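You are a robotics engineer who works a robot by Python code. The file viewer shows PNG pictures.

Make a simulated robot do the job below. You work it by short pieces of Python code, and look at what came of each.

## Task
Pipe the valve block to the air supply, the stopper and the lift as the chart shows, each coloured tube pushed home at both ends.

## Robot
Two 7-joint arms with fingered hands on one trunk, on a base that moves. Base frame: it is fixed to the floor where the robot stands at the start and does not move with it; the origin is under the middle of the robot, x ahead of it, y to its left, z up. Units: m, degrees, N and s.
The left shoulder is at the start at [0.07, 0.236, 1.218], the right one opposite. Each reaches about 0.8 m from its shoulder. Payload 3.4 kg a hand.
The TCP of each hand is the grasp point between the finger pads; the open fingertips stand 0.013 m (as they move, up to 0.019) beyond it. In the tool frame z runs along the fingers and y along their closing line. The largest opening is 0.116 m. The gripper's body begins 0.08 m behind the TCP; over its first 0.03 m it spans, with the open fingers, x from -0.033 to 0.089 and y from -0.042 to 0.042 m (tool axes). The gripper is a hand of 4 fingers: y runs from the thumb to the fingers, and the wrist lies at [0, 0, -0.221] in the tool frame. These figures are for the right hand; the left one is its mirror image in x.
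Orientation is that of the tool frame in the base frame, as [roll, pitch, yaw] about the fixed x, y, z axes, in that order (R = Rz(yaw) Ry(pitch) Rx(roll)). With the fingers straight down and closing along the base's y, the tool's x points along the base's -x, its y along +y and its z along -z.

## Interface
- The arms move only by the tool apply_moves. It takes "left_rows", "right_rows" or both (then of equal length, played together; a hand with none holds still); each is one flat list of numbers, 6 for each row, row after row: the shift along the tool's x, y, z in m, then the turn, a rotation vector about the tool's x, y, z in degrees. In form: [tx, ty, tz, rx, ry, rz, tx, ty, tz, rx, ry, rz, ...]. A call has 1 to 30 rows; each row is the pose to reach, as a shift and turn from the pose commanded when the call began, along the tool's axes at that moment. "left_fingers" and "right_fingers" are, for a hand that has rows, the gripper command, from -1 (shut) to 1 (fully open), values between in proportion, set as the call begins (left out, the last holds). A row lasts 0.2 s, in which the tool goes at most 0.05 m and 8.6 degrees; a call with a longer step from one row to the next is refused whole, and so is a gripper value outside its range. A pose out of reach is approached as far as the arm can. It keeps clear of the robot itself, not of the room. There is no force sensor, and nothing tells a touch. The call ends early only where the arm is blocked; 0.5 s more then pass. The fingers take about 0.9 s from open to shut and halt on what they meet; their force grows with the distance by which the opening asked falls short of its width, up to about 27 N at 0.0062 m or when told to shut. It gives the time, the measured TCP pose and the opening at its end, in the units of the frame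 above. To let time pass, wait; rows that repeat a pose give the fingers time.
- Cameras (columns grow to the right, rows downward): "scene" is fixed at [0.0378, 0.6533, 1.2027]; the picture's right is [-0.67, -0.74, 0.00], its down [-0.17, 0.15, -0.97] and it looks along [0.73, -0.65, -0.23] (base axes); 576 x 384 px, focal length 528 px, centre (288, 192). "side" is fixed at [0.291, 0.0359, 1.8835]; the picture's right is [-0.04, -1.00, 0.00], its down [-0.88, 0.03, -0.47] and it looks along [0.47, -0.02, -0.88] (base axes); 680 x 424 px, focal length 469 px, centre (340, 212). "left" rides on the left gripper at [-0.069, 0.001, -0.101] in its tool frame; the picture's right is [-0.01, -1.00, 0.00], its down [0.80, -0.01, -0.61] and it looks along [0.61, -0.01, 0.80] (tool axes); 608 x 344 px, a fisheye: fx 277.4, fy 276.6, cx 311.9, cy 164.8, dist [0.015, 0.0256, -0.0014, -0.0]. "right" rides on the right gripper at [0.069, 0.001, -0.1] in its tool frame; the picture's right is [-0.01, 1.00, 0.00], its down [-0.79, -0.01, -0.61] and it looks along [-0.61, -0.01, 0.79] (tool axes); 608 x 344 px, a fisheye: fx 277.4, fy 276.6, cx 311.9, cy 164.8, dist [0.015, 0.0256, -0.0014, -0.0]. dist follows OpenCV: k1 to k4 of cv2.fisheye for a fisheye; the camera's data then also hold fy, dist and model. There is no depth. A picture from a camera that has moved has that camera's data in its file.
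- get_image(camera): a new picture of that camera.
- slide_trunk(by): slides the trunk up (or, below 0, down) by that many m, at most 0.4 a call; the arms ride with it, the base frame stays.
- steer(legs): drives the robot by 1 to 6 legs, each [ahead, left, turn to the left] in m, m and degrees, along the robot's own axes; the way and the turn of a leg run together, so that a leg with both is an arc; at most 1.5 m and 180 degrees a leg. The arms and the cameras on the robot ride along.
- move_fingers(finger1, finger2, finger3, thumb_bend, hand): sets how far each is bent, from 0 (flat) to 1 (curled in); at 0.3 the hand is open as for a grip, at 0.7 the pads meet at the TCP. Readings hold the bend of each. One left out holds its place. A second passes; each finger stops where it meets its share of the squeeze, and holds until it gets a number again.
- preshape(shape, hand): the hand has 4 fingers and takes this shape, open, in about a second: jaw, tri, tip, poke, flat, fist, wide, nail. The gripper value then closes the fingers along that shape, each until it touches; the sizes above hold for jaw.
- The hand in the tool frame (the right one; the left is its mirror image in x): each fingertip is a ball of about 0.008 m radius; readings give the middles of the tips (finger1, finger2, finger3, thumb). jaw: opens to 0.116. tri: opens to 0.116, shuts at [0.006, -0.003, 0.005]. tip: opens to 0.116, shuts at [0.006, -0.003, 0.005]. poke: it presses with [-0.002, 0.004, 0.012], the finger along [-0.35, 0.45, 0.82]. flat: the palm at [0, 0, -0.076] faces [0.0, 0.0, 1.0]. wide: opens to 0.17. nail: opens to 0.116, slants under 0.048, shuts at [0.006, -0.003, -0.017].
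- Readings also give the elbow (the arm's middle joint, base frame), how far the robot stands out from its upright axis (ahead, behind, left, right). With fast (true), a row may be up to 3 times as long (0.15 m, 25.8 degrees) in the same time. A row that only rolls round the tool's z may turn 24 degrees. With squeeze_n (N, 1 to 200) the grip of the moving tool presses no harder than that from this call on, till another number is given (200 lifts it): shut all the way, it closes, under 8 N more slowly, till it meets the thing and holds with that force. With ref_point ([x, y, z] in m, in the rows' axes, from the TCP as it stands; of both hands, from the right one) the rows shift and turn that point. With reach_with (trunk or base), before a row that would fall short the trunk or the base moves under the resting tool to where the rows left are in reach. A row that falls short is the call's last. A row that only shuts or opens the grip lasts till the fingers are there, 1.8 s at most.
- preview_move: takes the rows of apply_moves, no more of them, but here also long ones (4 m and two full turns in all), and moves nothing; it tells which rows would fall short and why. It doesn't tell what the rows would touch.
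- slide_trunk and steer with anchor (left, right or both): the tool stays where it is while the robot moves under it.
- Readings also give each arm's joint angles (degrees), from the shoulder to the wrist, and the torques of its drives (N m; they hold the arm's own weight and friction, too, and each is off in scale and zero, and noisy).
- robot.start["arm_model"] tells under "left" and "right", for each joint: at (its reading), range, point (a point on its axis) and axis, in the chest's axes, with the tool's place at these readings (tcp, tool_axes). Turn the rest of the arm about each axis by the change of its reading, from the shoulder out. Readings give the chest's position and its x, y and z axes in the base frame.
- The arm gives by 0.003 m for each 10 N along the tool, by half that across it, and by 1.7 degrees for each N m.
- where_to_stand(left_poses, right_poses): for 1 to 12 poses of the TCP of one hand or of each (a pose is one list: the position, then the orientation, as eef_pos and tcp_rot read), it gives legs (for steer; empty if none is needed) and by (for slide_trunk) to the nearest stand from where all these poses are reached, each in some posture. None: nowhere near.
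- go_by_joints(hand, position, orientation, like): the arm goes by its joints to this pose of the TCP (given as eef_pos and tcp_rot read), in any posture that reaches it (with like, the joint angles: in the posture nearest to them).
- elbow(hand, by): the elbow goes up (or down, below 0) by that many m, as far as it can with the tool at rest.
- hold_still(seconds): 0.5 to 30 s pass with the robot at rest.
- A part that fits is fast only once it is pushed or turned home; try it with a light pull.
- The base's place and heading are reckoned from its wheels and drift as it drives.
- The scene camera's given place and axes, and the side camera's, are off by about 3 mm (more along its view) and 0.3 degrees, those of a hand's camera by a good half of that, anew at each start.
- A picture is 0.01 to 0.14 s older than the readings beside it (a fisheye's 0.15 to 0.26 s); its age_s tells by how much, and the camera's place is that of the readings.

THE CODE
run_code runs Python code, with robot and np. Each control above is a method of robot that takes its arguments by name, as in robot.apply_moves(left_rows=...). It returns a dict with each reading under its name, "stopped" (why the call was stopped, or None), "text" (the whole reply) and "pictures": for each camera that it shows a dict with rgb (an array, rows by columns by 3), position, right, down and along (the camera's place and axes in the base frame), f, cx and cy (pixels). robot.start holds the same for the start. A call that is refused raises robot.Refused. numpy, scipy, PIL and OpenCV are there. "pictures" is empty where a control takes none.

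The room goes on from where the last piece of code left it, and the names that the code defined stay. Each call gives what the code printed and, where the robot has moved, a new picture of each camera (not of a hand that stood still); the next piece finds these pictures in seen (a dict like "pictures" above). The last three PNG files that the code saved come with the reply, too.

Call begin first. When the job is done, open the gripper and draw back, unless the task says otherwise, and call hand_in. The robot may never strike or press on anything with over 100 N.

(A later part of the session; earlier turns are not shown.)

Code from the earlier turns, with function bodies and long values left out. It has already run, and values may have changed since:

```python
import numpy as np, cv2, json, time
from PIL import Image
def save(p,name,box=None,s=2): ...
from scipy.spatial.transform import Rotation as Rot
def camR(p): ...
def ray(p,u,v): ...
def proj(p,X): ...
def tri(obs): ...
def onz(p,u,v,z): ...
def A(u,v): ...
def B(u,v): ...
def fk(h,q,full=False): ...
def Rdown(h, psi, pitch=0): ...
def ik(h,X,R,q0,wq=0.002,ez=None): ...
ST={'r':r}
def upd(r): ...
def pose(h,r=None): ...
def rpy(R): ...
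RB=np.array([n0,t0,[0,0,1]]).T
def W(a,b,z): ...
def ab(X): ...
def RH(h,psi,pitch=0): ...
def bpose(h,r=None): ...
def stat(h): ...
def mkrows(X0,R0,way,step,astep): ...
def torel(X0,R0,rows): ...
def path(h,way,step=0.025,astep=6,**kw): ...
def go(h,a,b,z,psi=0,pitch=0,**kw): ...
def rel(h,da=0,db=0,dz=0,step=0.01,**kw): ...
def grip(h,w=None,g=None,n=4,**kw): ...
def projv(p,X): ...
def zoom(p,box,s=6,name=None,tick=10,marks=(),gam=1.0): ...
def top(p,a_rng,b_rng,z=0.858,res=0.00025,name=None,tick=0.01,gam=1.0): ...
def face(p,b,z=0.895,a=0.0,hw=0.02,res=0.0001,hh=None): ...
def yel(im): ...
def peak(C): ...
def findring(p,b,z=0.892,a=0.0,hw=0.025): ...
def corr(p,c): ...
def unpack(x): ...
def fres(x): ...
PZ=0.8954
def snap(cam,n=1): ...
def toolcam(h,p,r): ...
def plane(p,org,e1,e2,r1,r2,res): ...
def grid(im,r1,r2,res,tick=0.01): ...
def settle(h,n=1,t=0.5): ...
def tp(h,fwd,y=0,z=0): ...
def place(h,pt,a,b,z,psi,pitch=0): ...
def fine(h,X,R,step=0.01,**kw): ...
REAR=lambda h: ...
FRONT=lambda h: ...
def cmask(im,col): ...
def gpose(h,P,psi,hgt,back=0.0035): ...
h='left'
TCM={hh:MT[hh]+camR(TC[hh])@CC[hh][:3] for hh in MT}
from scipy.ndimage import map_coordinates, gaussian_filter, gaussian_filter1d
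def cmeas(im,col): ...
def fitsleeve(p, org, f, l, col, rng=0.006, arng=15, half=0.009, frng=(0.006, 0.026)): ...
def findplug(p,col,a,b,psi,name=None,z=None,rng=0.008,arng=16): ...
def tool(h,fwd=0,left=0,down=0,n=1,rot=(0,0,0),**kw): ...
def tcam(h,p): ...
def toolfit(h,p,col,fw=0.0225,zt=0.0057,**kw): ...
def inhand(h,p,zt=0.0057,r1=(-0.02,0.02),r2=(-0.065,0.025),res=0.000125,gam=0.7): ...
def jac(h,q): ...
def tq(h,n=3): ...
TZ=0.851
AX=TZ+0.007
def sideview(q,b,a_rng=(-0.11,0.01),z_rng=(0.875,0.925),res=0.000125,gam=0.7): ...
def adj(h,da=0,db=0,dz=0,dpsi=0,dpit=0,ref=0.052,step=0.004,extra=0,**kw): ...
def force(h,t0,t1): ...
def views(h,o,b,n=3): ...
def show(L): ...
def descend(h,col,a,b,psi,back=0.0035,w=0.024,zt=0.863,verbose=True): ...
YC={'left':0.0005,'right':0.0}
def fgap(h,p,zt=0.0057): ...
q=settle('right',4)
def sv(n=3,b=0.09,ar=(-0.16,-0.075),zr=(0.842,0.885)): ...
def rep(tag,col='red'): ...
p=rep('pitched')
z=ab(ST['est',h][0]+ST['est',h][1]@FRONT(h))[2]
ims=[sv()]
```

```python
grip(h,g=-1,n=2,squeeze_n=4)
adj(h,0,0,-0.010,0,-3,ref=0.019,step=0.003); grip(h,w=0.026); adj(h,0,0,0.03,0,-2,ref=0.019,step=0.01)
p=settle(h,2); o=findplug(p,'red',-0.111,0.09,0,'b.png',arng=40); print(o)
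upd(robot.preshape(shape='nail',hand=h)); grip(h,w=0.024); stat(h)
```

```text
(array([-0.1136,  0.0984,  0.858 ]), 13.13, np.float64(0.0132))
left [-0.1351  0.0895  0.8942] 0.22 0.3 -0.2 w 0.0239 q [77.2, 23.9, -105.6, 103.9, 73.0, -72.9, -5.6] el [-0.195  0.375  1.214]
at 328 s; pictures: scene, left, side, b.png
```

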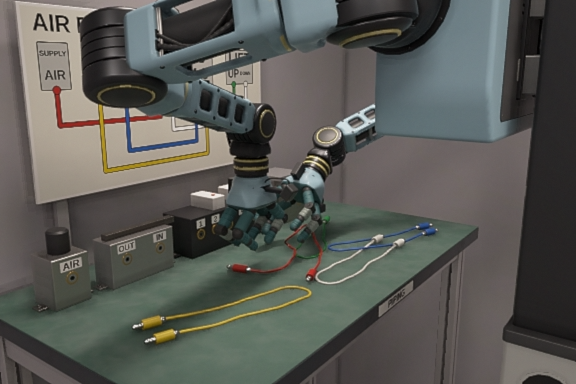

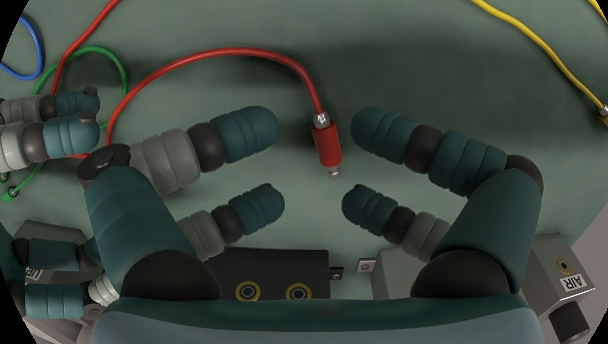

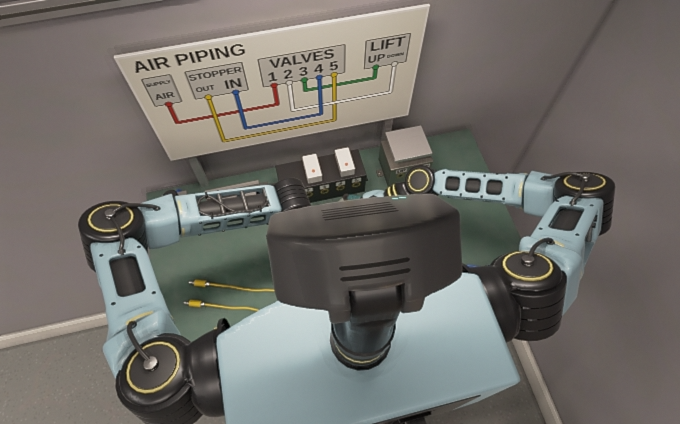

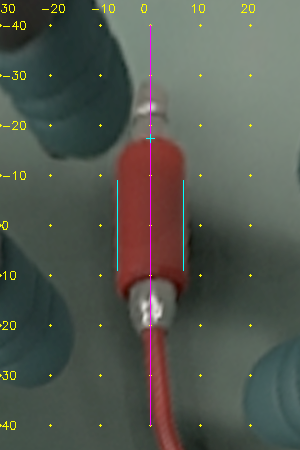

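```python
NZ=-0.0172
def gposeN(h,P,psi,hgt,back=0.0035,pitch=0):
    f=np.array([np.cos(np.radians(psi)),np.sin(np.radians(psi))])
    return place(h,tp(h,0.019,0,NZ),P[0]-back*f[0],P[1]-back*f[1],TZ+0.008+hgt,psi,pitch)
path(h,[gposeN(h,o[0],o[1],0.02)],step=0.012); p=settle(h,2); o=findplug(p,'red',o[0][0],o[0][1],o[1]); print(o)
fine(h,*gposeN(h,o[0],o[1],0.005),step=0.006); p=settle(h,2); print(toolfit(h,p,'red',zt=NZ+0.006),ab(ST['est',h][0])); T0=tq(h,2)
for i in range(3):
    tool(h,down=0.002); p=settle(h,2); T1=tq(h,2); print(toolfit(h,p,'red',zt=NZ+0.001),ab(ST['est',h][0]),force(h,T0,T1))
def rep(tag,col='red',zt=NZ+0.001):
    p=settle(h,2); t=toolfit(h,p,col,zt=zt); print(tag,t[0],[float(x) for x in fgap(h,p,zt)],'z',ab(ST['est',h][0])[2].round(4),[f[1:] for f in ST['r'][h+'_fingertips']]); return inhand(h,p,zt)
I=[rep('down')]; ims=[sv(b=0.098)]
grip(h,g=-1,n=4,squeeze_n=5); I.append(rep('5')); ims.append(sv(b=0.098))
adj(h,0,0,0.014,step=0.004); I.append(rep('lift')); ims.append(sv(b=0.098))
grip(h,g=-1,n=4,squeeze_n=12); I.append(rep('12')); ims.append(sv(b=0.098))
Image.fromarray(np.vstack([np.hstack(ims[:2]),np.hstack(ims[2:])])).save('a.png'); Image.fromarray(np.hstack(I)).save('b.png')
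```

```text
(array([-0.1151,  0.0974,  0.858 ]), 13.13, np.float64(0.0134))
[34.88, -1.1, -0.0, 13.0] [-0.1376  0.0922  0.8462]
[30.98, -1.09, 0.79, 12.59] [-0.1371  0.0934  0.8437] [-0.3  0.2  0.2]
[34.09, -1.09, -1.27, 13.26] [-0.1379  0.0927  0.8419] [-0.   0.3  0.6]
[34.82, -1.3, -0.0, 13.0] [-0.138   0.0931  0.8415] [ 0.6  0.  -2.8]
down 34.82 [-5.4, 8.2] z 0.8412 [[0.0199, -0.0171], [0.0209, -0.0172], [-0.0198, -0.0179], [-0.0199, -0.0166]]
5 35.05 [-5.9, 5.2] z 0.8413 [[0.0088, -0.0171], [0.0135, -0.0174], [-0.0125, -0.0182], [-0.0064, -0.0164]]
lift 34.67 [-5.8, 5.1] z 0.8545 [[0.0088, -0.0171], [0.0135, -0.0174], [-0.0125, -0.0182], [-0.0064, -0.0164]]
12 35.03 [-5.3, 4.7] z 0.8544 [[0.0075, -0.0172], [0.0118, -0.0178], [-0.0125, -0.0182], [-0.006, -0.0168]]
at 344 s; pictures: scene, left, side, a.png, b.png
```

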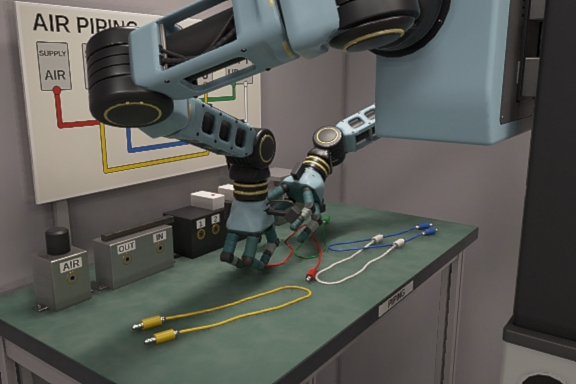

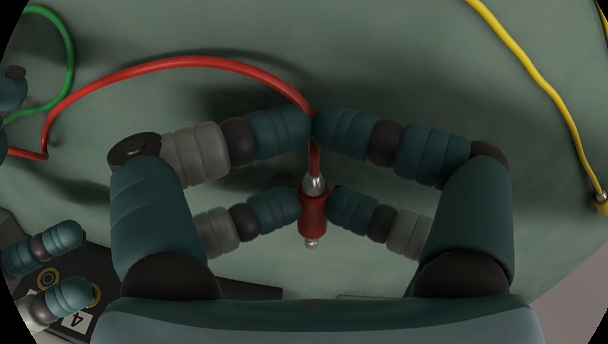

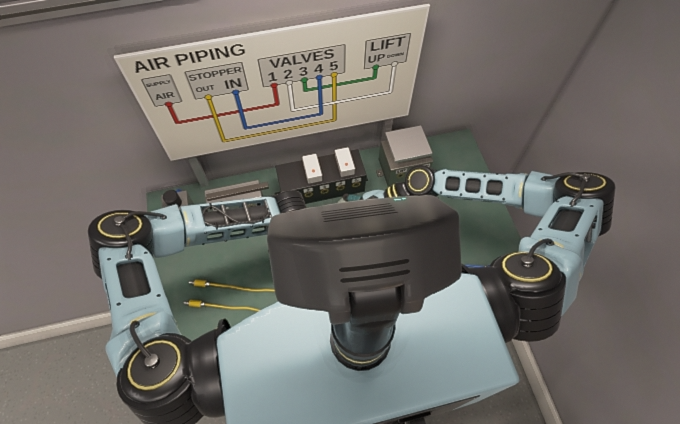

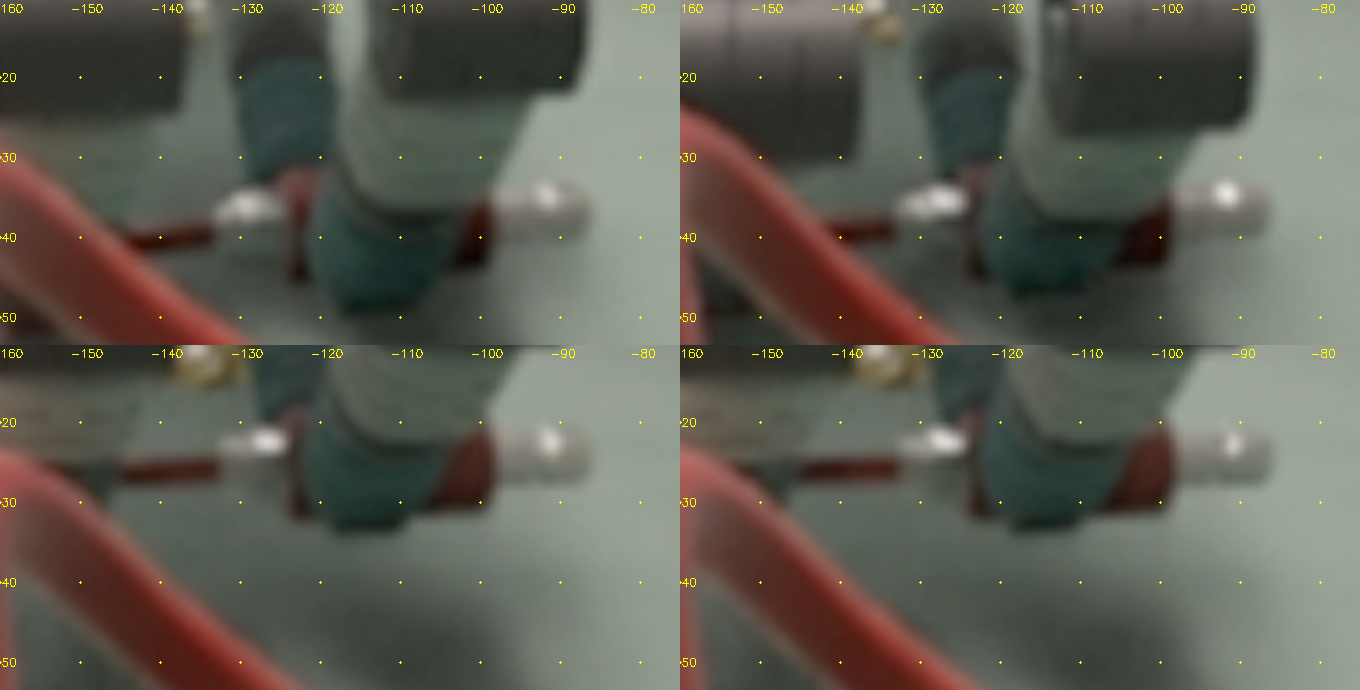

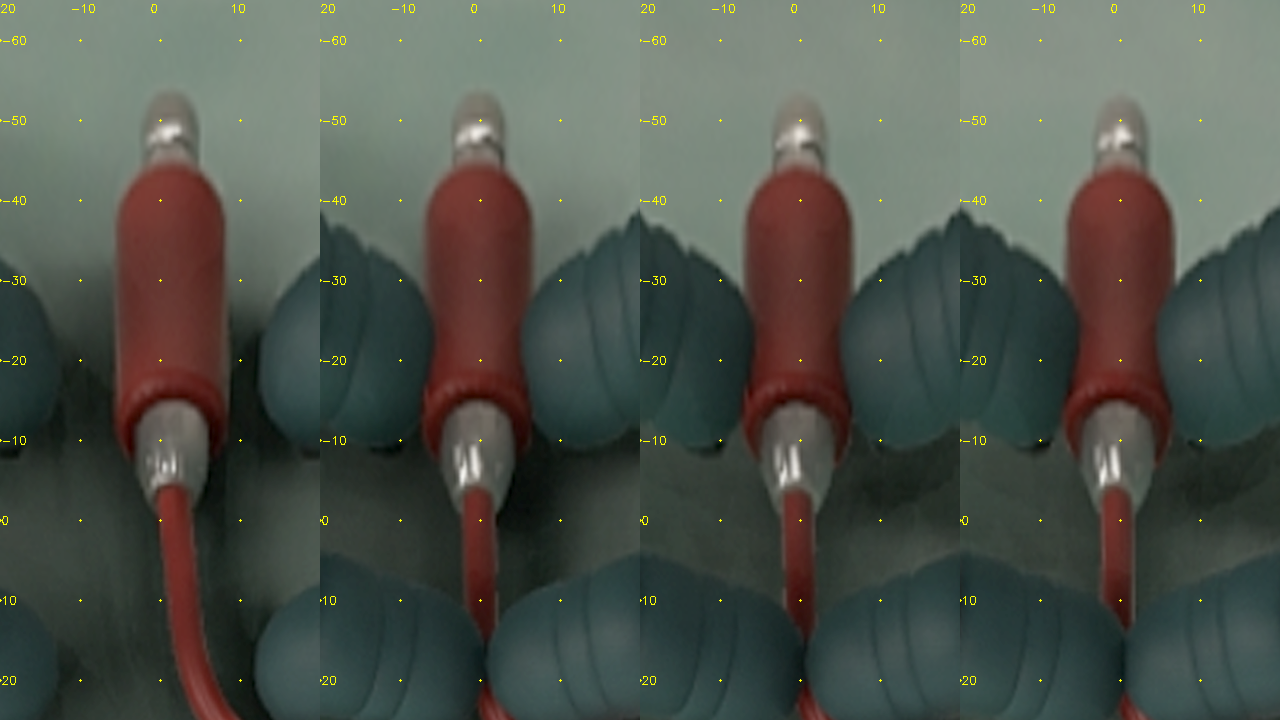

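```python
I=[]
grip(h,g=-1,n=4,squeeze_n=18); I.append(rep('18'))
grip(h,g=-1,n=4,squeeze_n=200); I.append(rep('27'))
adj(h,0,0.0,0.0,25,0,ref=0.019); adj(h,0,0,0.004,-38,0,ref=0.019); I.append(rep('turned')); stat(h)
Image.fromarray(sv(b=0.096)).save('a.png'); Image.fromarray(np.hstack(I)).save('b.png')
```

```text
18 35.17 [-5.0, 4.3] z 0.8544 [[0.0064, -0.0192], [0.0118, -0.0178], [-0.0109, -0.0181], [-0.0047, -0.0192]]
27 35.29 [-4.8, 4.2] z 0.8544 [[0.0064, -0.0192], [0.0109, -0.0178], [-0.0109, -0.0181], [-0.0039, -0.0193]]
turned 35.01 [-4.5, 3.8] z 0.8587 [[0.0064, -0.0192], [0.0109, -0.0178], [-0.0109, -0.0181], [-0.0039, -0.0193]]
left [-0.1375  0.0976  0.8593] 0.52 0.3 -0.2 w 0.0 q [74.6, 23.7, -108.8, 101.0, 70.4, -68.8, -6.3] el [-0.201  0.375  1.202]
at 353 s; pictures: scene, left, side, a.png, b.png
```

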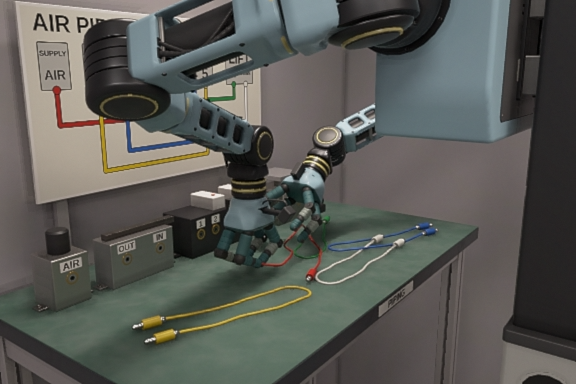

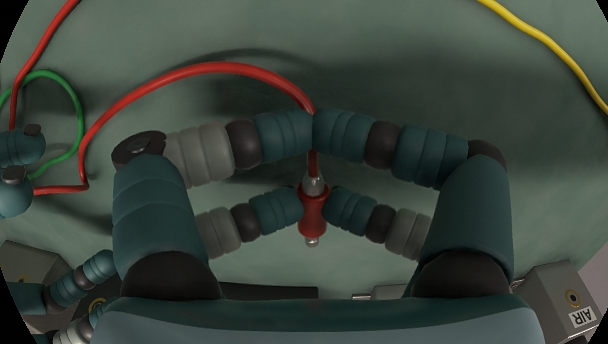

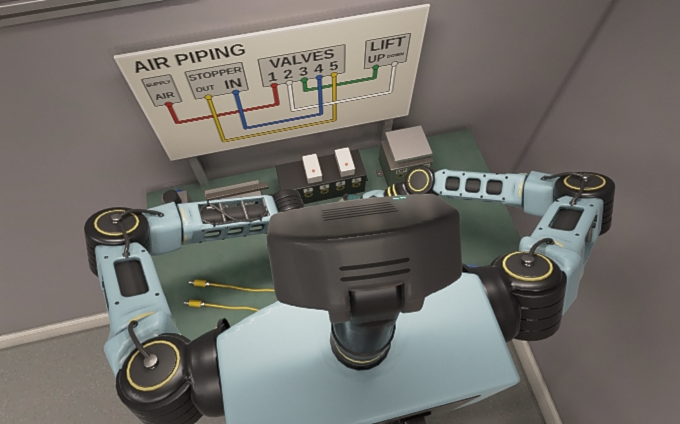

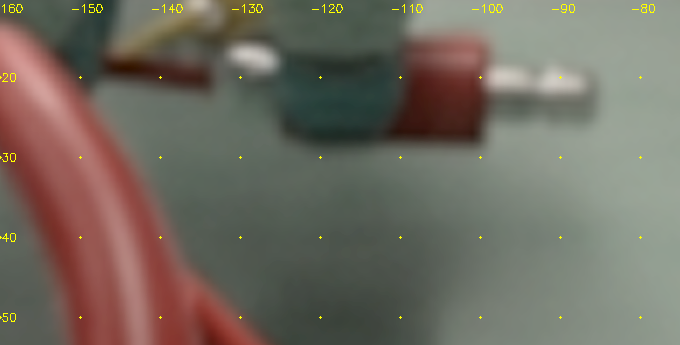

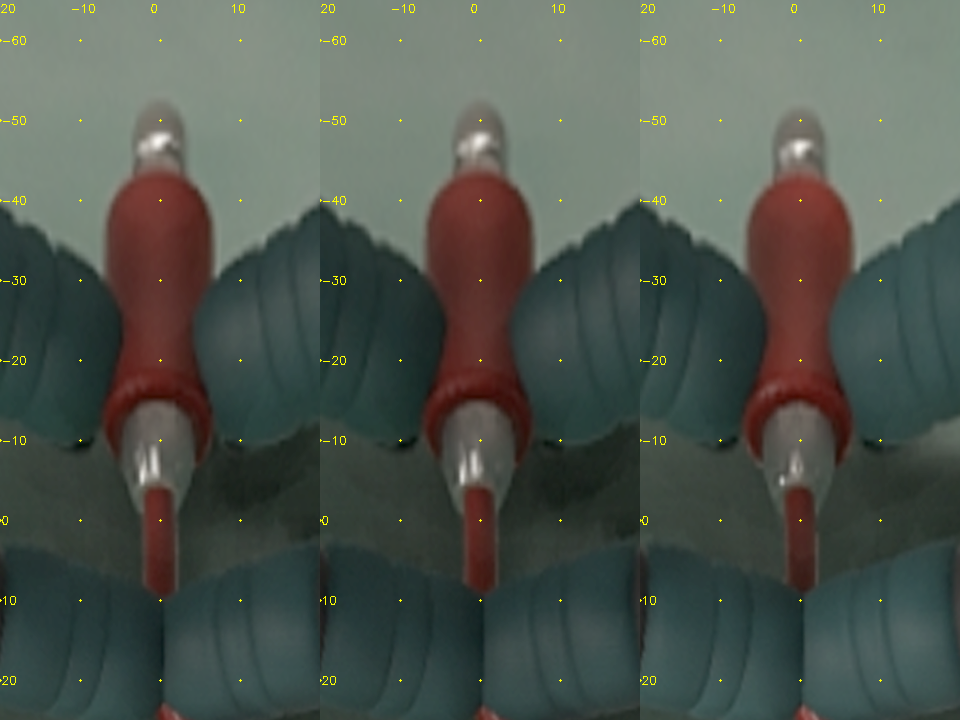

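```python
path('right',[(W(-0.115,-0.04,0.95),RH('right',85,-45)),(W(-0.085,-0.07,0.935),RH('right',75,-45)),(W(-0.08,-0.07,0.918),RH('right',75,-48))],step=0.015); stat('right')
PZT=-0.0145
def nosepose(h,a,b,z,psi=0,pitch=0,roll=0,nf=0.049):
    R=RB@Rot.from_euler('x',roll,degrees=True).as_matrix()@RB.T@RH(h,psi,pitch)
    return W(a,b,z)-R@tp(h,nf,0,PZT),R
path(h,[nosepose(h,-0.06,0.085,0.90,0,-3),nosepose(h,-0.014,0.08,0.896,0,-3)],step=0.01); stat(h)
def views(h,o,b,n=3):
    p=settle(h,2); q=snap(o,n); ST['p']=p; return sideview(q,b,(-0.075,0.015),(0.877,0.913)),inhand(h,p,PZT,r2=(-0.075,0.005))
L=[views(h,'right',0.08)]; show(L); print(findring(ST['p'],0.08,PZ,0,0.02),ab(ST['est',h][0]))
```

```text
right [-0.0788 -0.0704  0.918 ] 75.32 -47.8 -0.27 w 0.0709 q [63.6, 64.1, -97.8, 107.8, 112.6, -26.3, -149.8] el [-0.322 -0.416  1.208]
left [-0.0626  0.0807  0.8779] -0.18 -3.1 0.0 w 0.0 q [76.9, 17.0, -105.6, 86.1, 74.8, -69.1, -16.1] el [-0.186  0.343  1.211]
(np.float64(0.08042329367995263), np.float64(0.896659057277441), np.float32(0.84577835), array([313.2649, 255.9223])) [-0.0618  0.0798  0.8787]
at 358 s; pictures: scene, right, left, side, a.png, b.png
```

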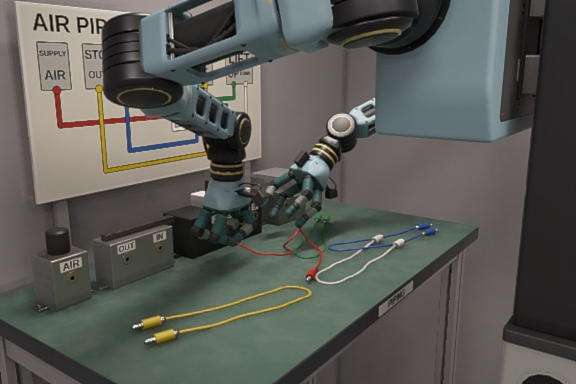

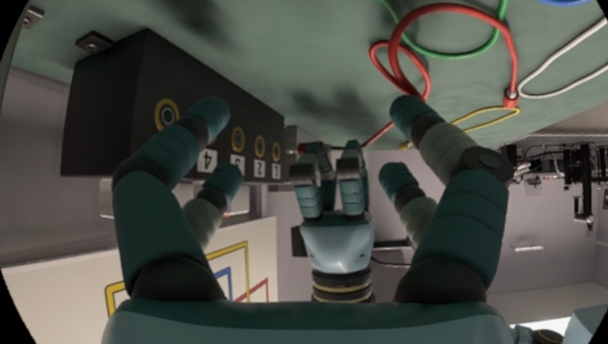

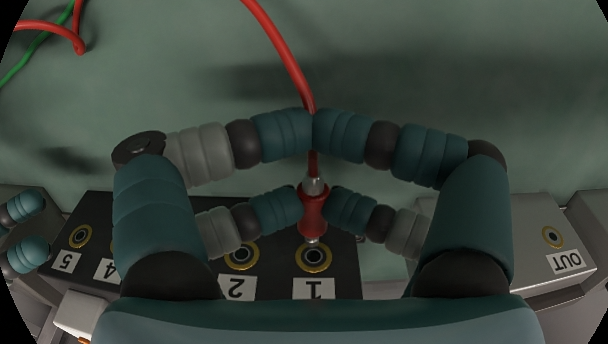

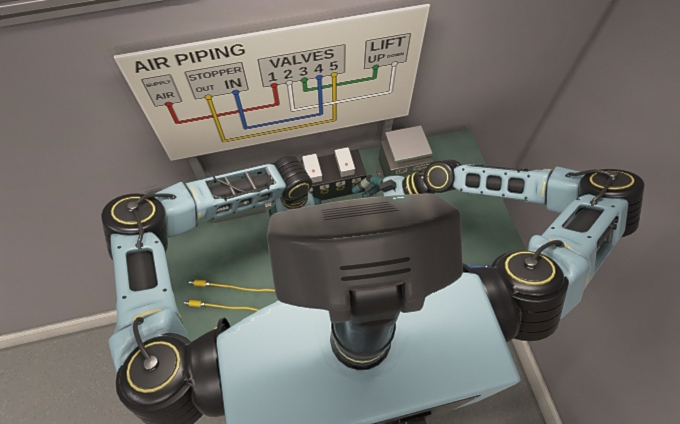

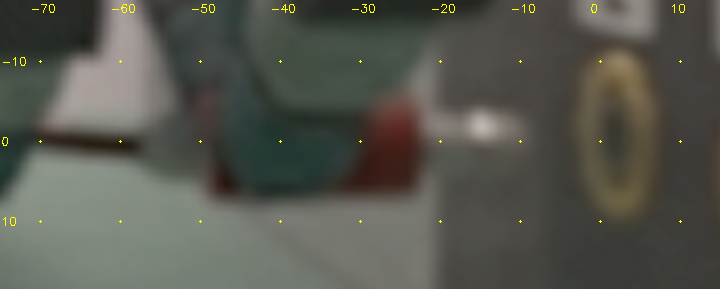

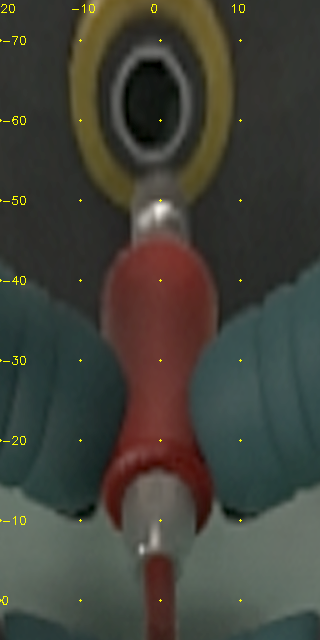

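```python
adj(h,0.006,0.001,0.0004,ref=0.049); T0=tq(h); L=[views(h,'right',0.08)]
for i,d in enumerate((0.006,0.003,0.003,0.003)):
    adj(h,d,step=0.002); T1=tq(h); F=force(h,T0,T1); v=views(h,'right',0.08); print(ab(ST['est',h][0]),F)
    if i>0: L.append(v)
    if np.linalg.norm(F)>8: break
show(L)
```

```text
[-0.0495  0.0804  0.8785] [-0.   0.2  0.5]
[-0.0467  0.0808  0.879 ] [0.8 0.1 0.2]
[-0.0456  0.0807  0.8783] [2.3 0.1 0.4]
[-0.0418  0.0804  0.8787] [2.4 0.4 0.3]
at 372 s; pictures: scene, left, side, a.png, b.png
```

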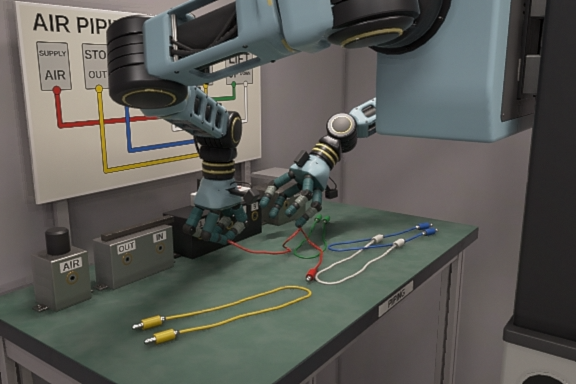

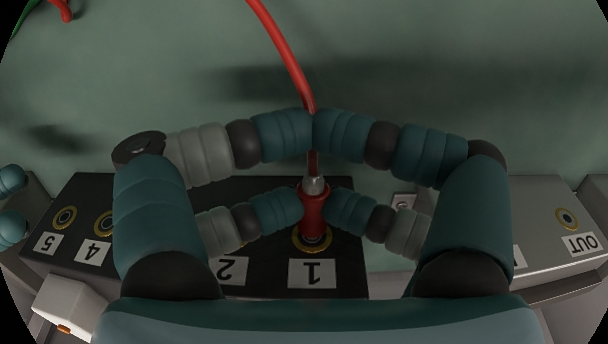

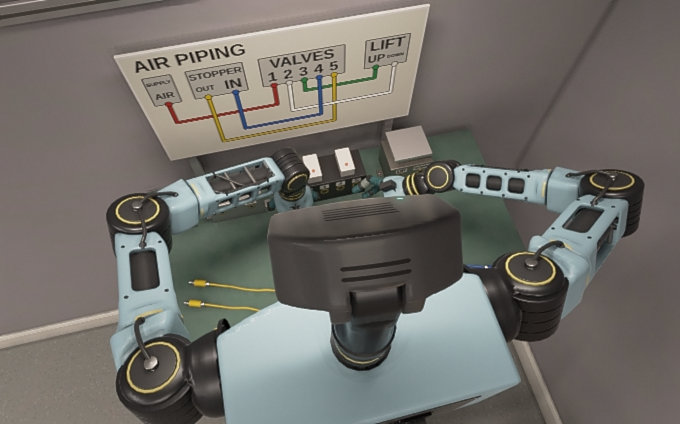

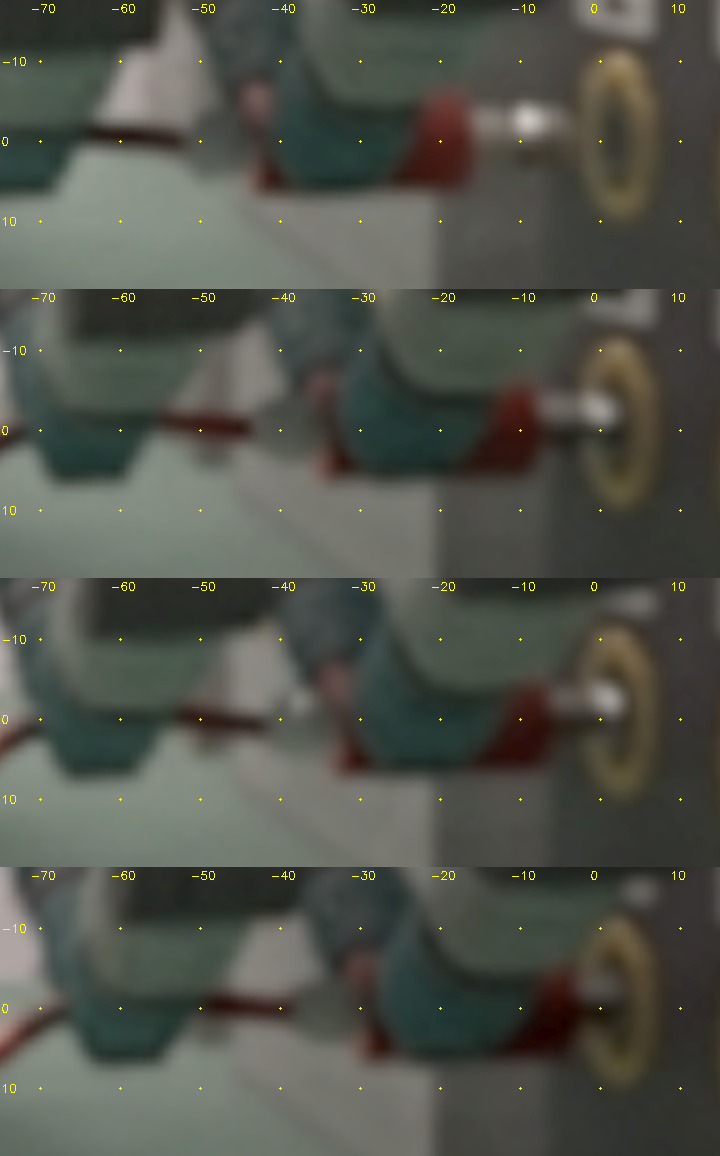

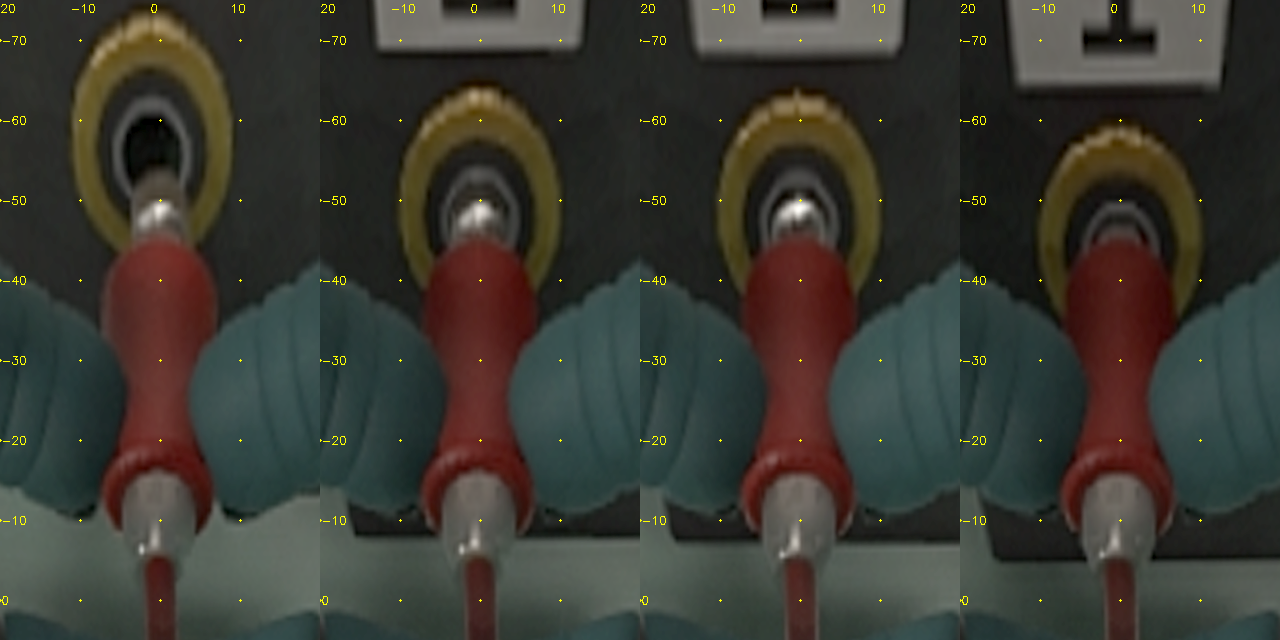

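```python
L=[]
for i in range(6):
    adj(h,0.002,step=0.002); T1=tq(h); F=force(h,T0,T1); v=views(h,'right',0.08); print(ab(ST['est',h][0]),F,toolfit(h,ST['p'],'red',zt=PZT)[0]); L.append(v)
    if np.linalg.norm(F)>12: break
show(L[-4:])
```

```text
[-0.0418  0.0807  0.8799] [3.8 0.2 0.6] 36.19
[-0.0399  0.0806  0.88  ] [5.9 0.7 1.1] 34.67
[-0.0389  0.0798  0.8788] [8.  0.2 1. ] 35.45
[-0.0367  0.0798  0.879 ] [6.  0.  1.1] 35.99
[-0.035   0.0797  0.8781] [8.1 0.1 0.7] 39.38
[-0.0348  0.0798  0.8781] [9.8 0.8 0.8] 37.43
at 389 s; pictures: scene, left, side, a.png, b.png
```

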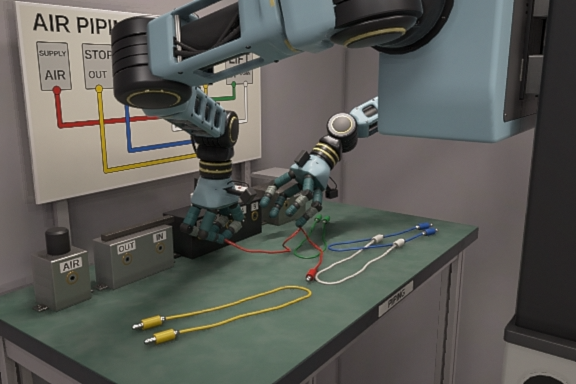

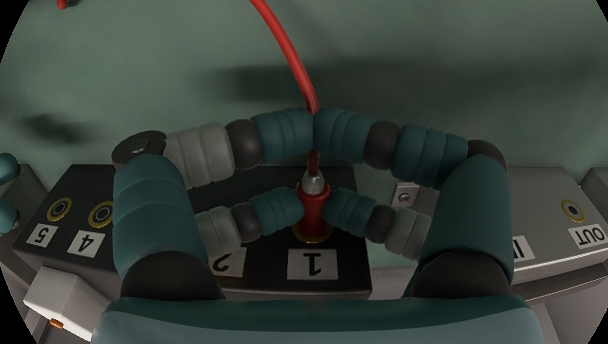

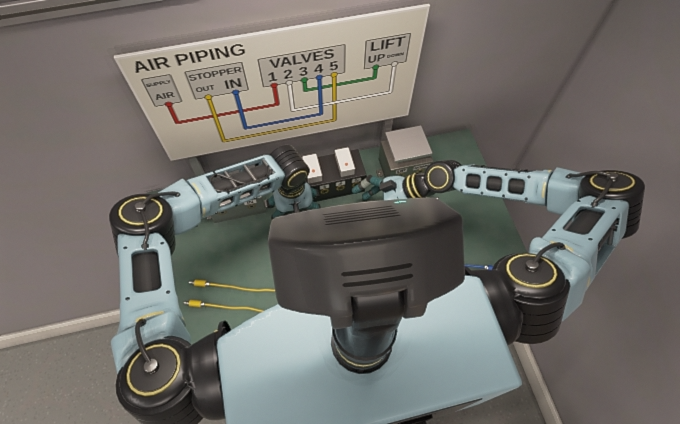

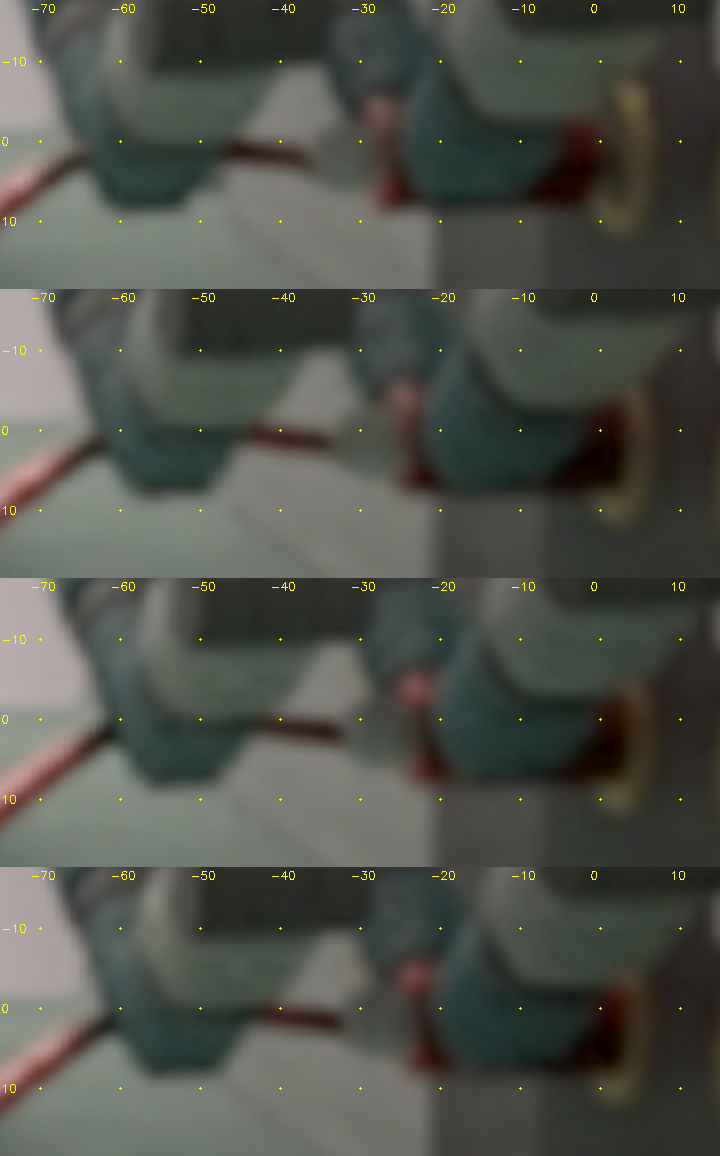

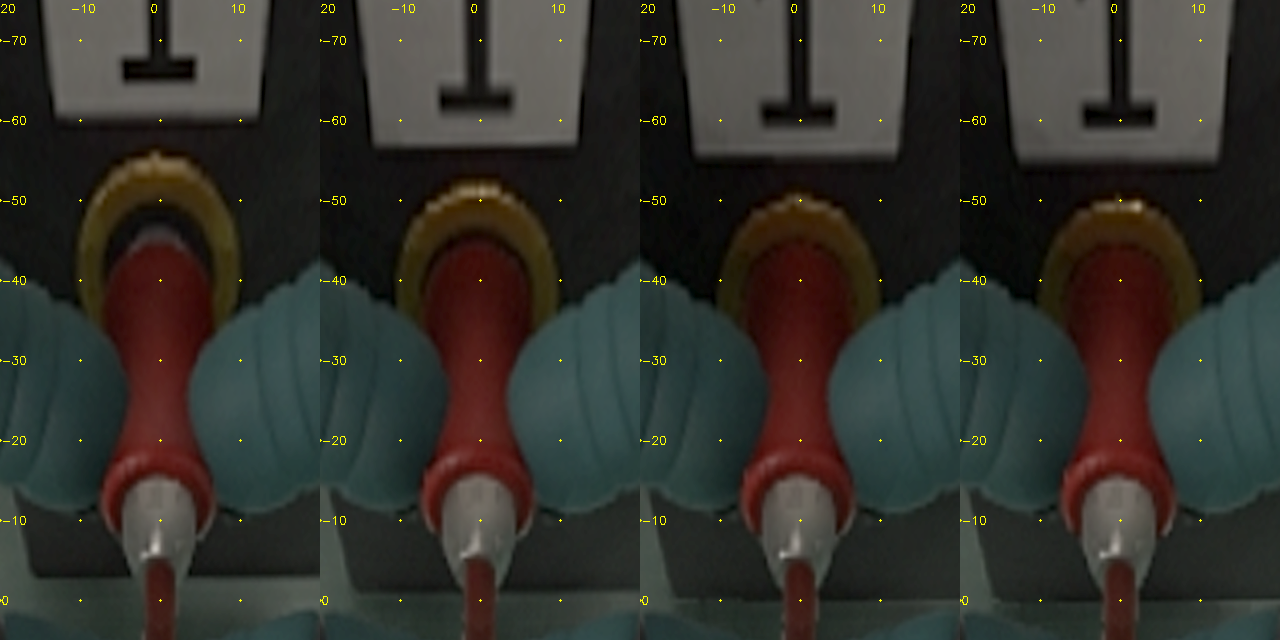

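```python
L=[]
for d in (0.003,-0.012,-0.004,0.004):
    adj(h,d,step=0.003); T1=tq(h); F=force(h,T0,T1); v=views(h,'right',0.08); print(d,ab(ST['est',h][0]),F); L.append(v)
Image.fromarray(np.hstack([x[1][:420] for x in L])).save('b.png')
```

```text
0.003 [-0.0349  0.0797  0.8792] [14.2  0.2  2. ]
-0.012 [-0.0365  0.0804  0.8786] [-3.9  0.6 -1. ]
-0.004 [-0.0387  0.0804  0.8787] [-6.5  0.4 -1.6]
0.004 [-0.038   0.0802  0.879 ] [ 0.3  0.1 -0.7]
at 401 s; pictures: scene, side, b.png
```

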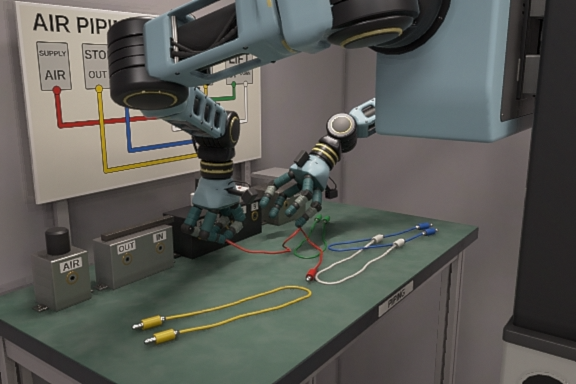

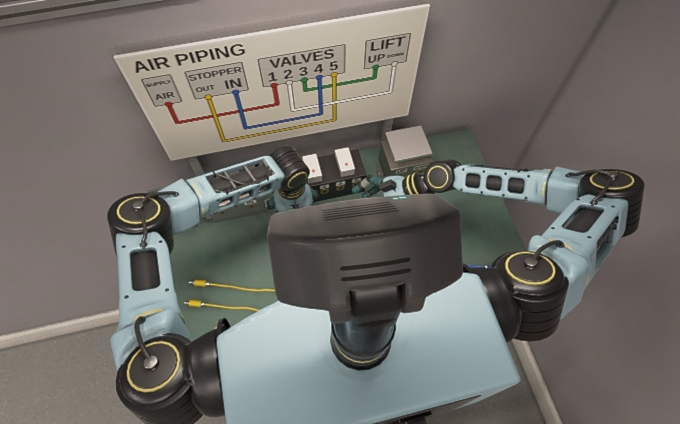

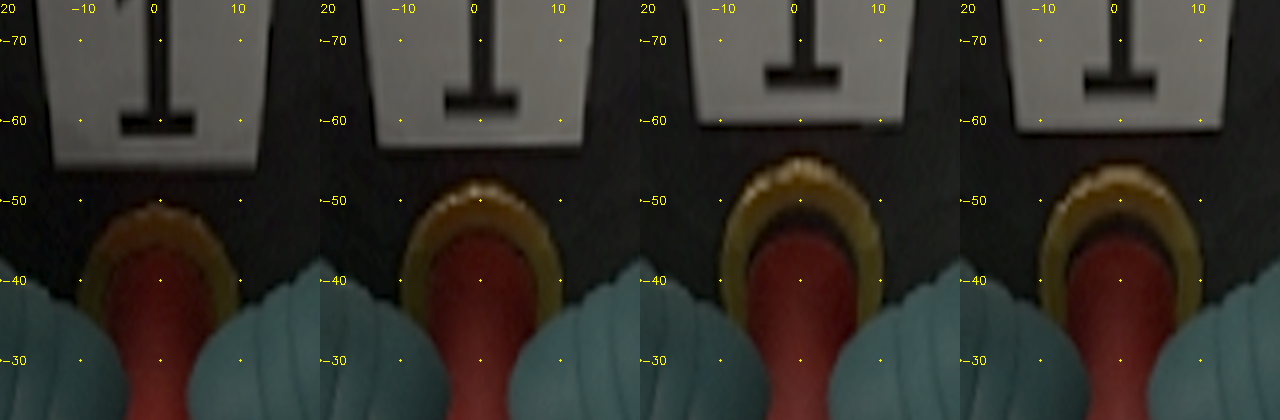

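```python
L=[]
for d in (0.005,0.003,0.003,0.003,0.003):
    adj(h,d,step=0.003); T1=tq(h,2); F=force(h,T0,T1); v=views(h,'right',0.08); print(d,ab(ST['est',h][0]),F); L.append(v)
    if F[0]>17: break
for i in range(8):
    adj(h,-min(0.004,max(0.001,(F[0]-1.5)/2200)),step=0.003); T1=tq(h,2); F=force(h,T0,T1); print(F)
    if F[0]<2.5: break
L.append(views(h,'right',0.08))
Image.fromarray(np.hstack([x[1][100:560,40:280] for x in L])).save('b.png')
```

```text
0.005 [-0.0364  0.0791  0.8783] [6.8 0.2 0.1]
0.003 [-0.0344  0.0803  0.8789] [8.8 0.2 0.3]
0.003 [-0.0341  0.0806  0.879 ] [12.5  1.2  0.5]
0.003 [-0.0334  0.08    0.8795] [16.7  0.5  1.8]
0.003 [-0.0326  0.0799  0.88  ] [20.5 -0.3  2.6]
[14.4 -0.1  1.3]
[10.   0.6 -0.8]
[ 3.4  0.2 -2.1]
[ 1.7  0.  -1. ]
at 419 s; pictures: scene, left, side, b.png
```

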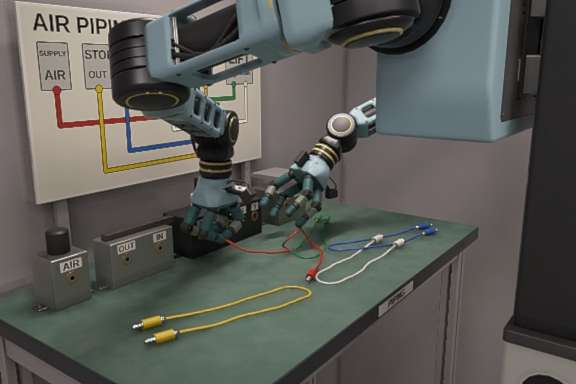

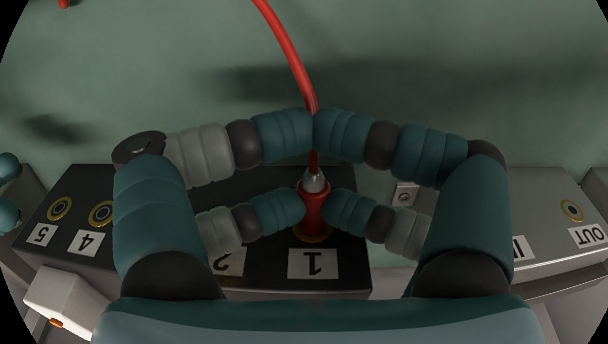

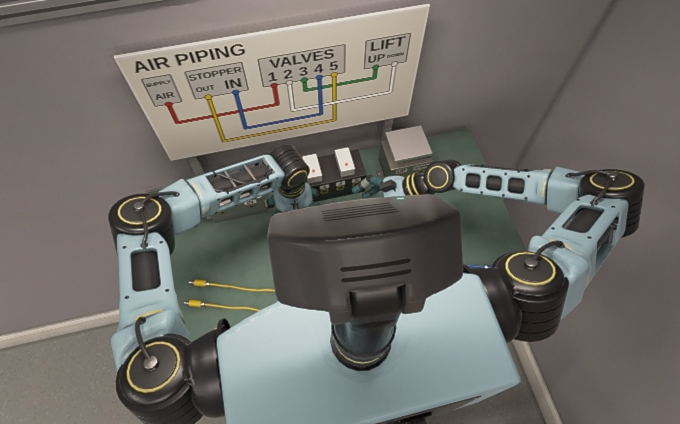

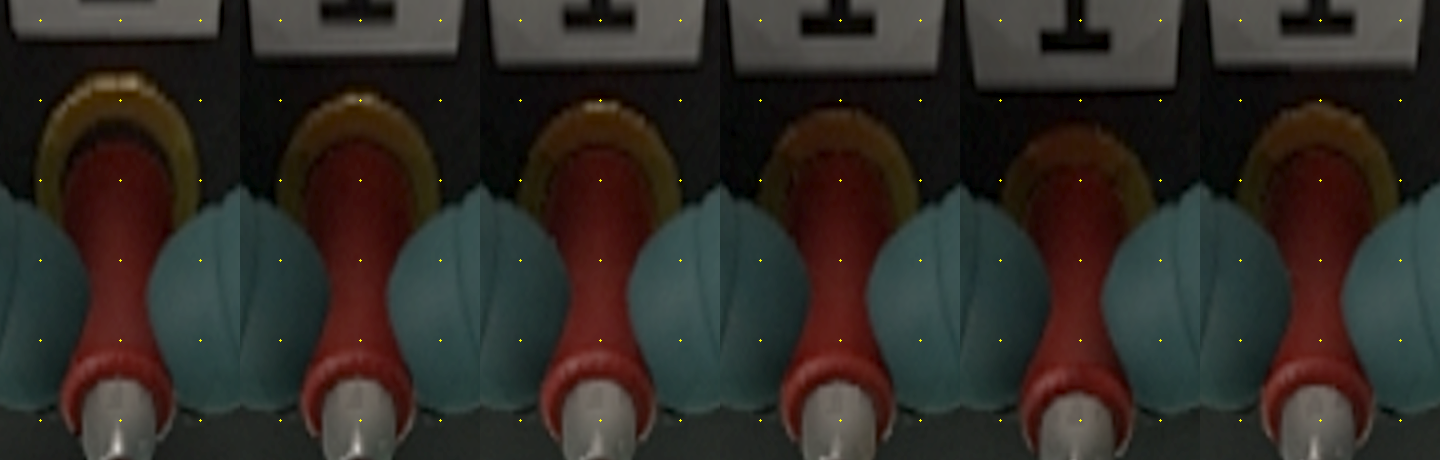

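```python
grip(h,w=0.023); adj(h,0,0,0.02,step=0.007); adj(h,-0.02,0,0.03,step=0.015)
p=settle(h,2); q=snap('right',4)
Image.fromarray(sideview(q,0.08,(-0.075,0.015),(0.877,0.913))).save('a.png')
path('right',[(W(-0.10,-0.09,0.97),RH('right',70,-35)),(W(-0.2,-0.2,1.0),RH('right',0,0))],step=0.02); stat('right')
go(h,-0.17,0.1,0.97,30); p=settle(h,2)
zoom(snap('scene',2),(120,180,450,350),4,'b.png',tick=50)
```

```text
right [-0.2003 -0.1978  1.001 ] 0.12 0.1 0.1 w 0.0709 q [86.2, 80.0, -99.3, 140.4, 79.5, -82.2, -28.9] el [-0.374 -0.446  1.271]
at 429 s; pictures: scene, right, left, side, a.png, b.png
```

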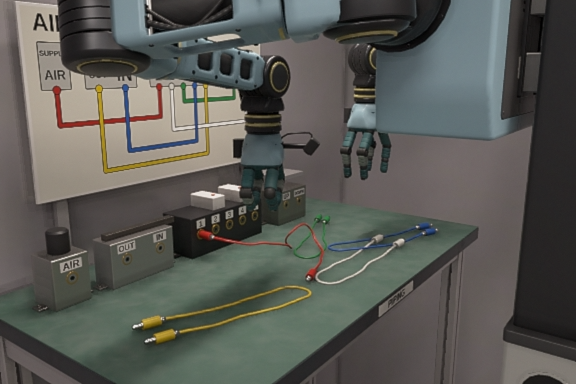

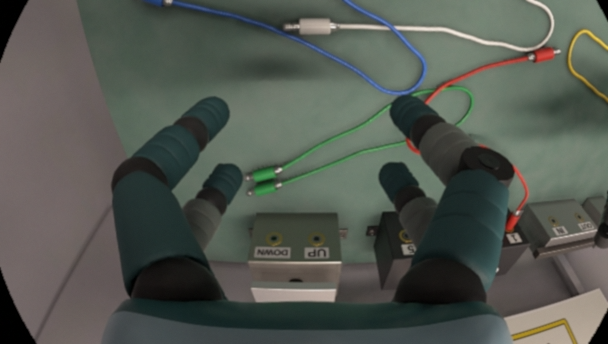

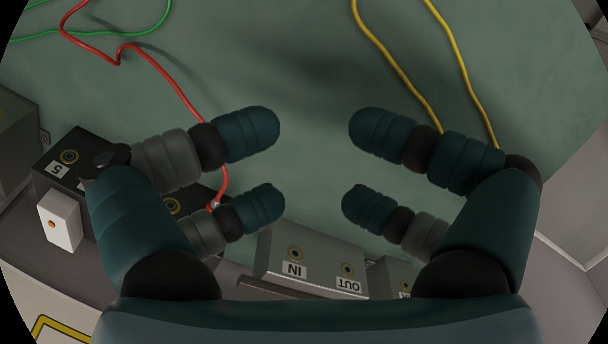

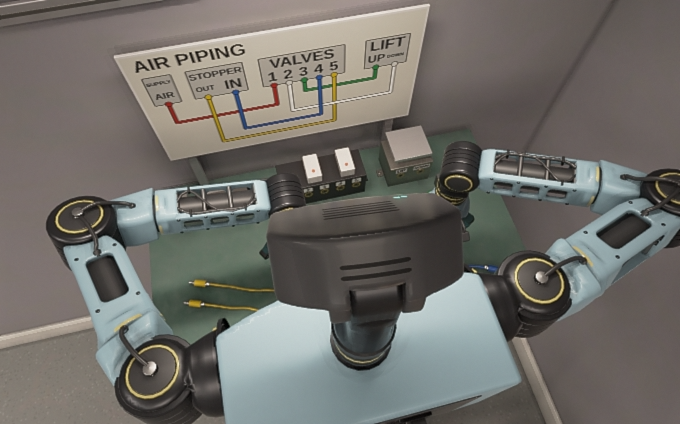

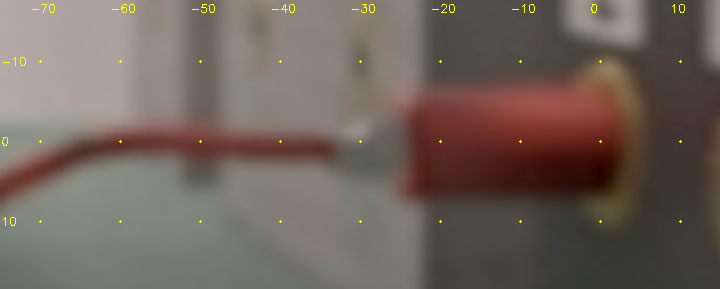

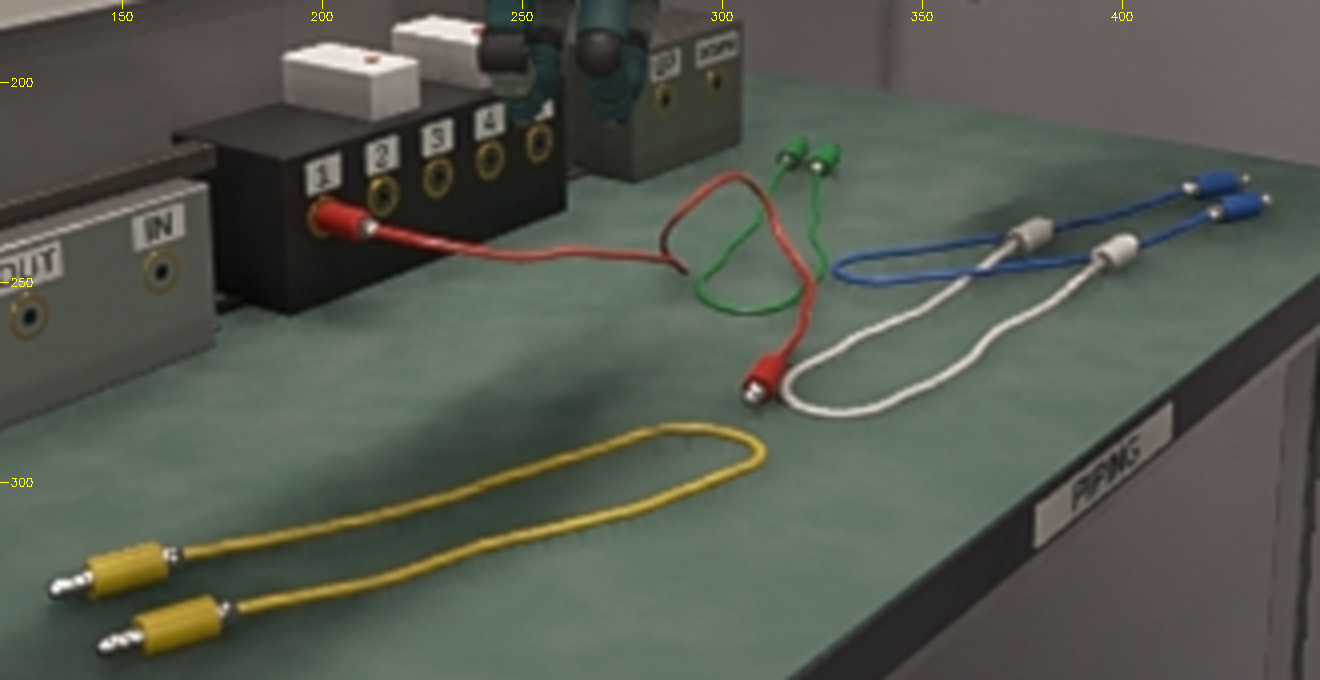

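```python
grip(h,w=0.1)
go(h,-0.15,0.0,0.98,0,8); p=settle(h,2); stat(h)
top(p,(-0.30,0.0),(-0.17,0.13),AX,0.0004,'a.png',0.02)
go(h,-0.215,0.0,0.93,105); p=settle(h,2); stat(h); grip(h,w=0.024)
top(p,(-0.30,-0.17),(-0.04,0.12),AX,0.00025,'b.png',0.02)
```

```text
left [-0.1525  0.0001  0.9798] -0.08 8.1 0.1 w 0.0982 q [81.3, 8.0, -95.3, 92.5, 89.0, -84.6, -5.5] el [-0.177  0.298  1.238]
left [-0.2134 -0.      0.932 ] 105.12 0.2 0.0 w 0.0982 q [74.5, 8.4, -100.5, 107.0, 71.3, -82.5, 116.4] el [-0.182  0.302  1.202]
at 440 s; pictures: scene, left, side, a.png, b.png
```

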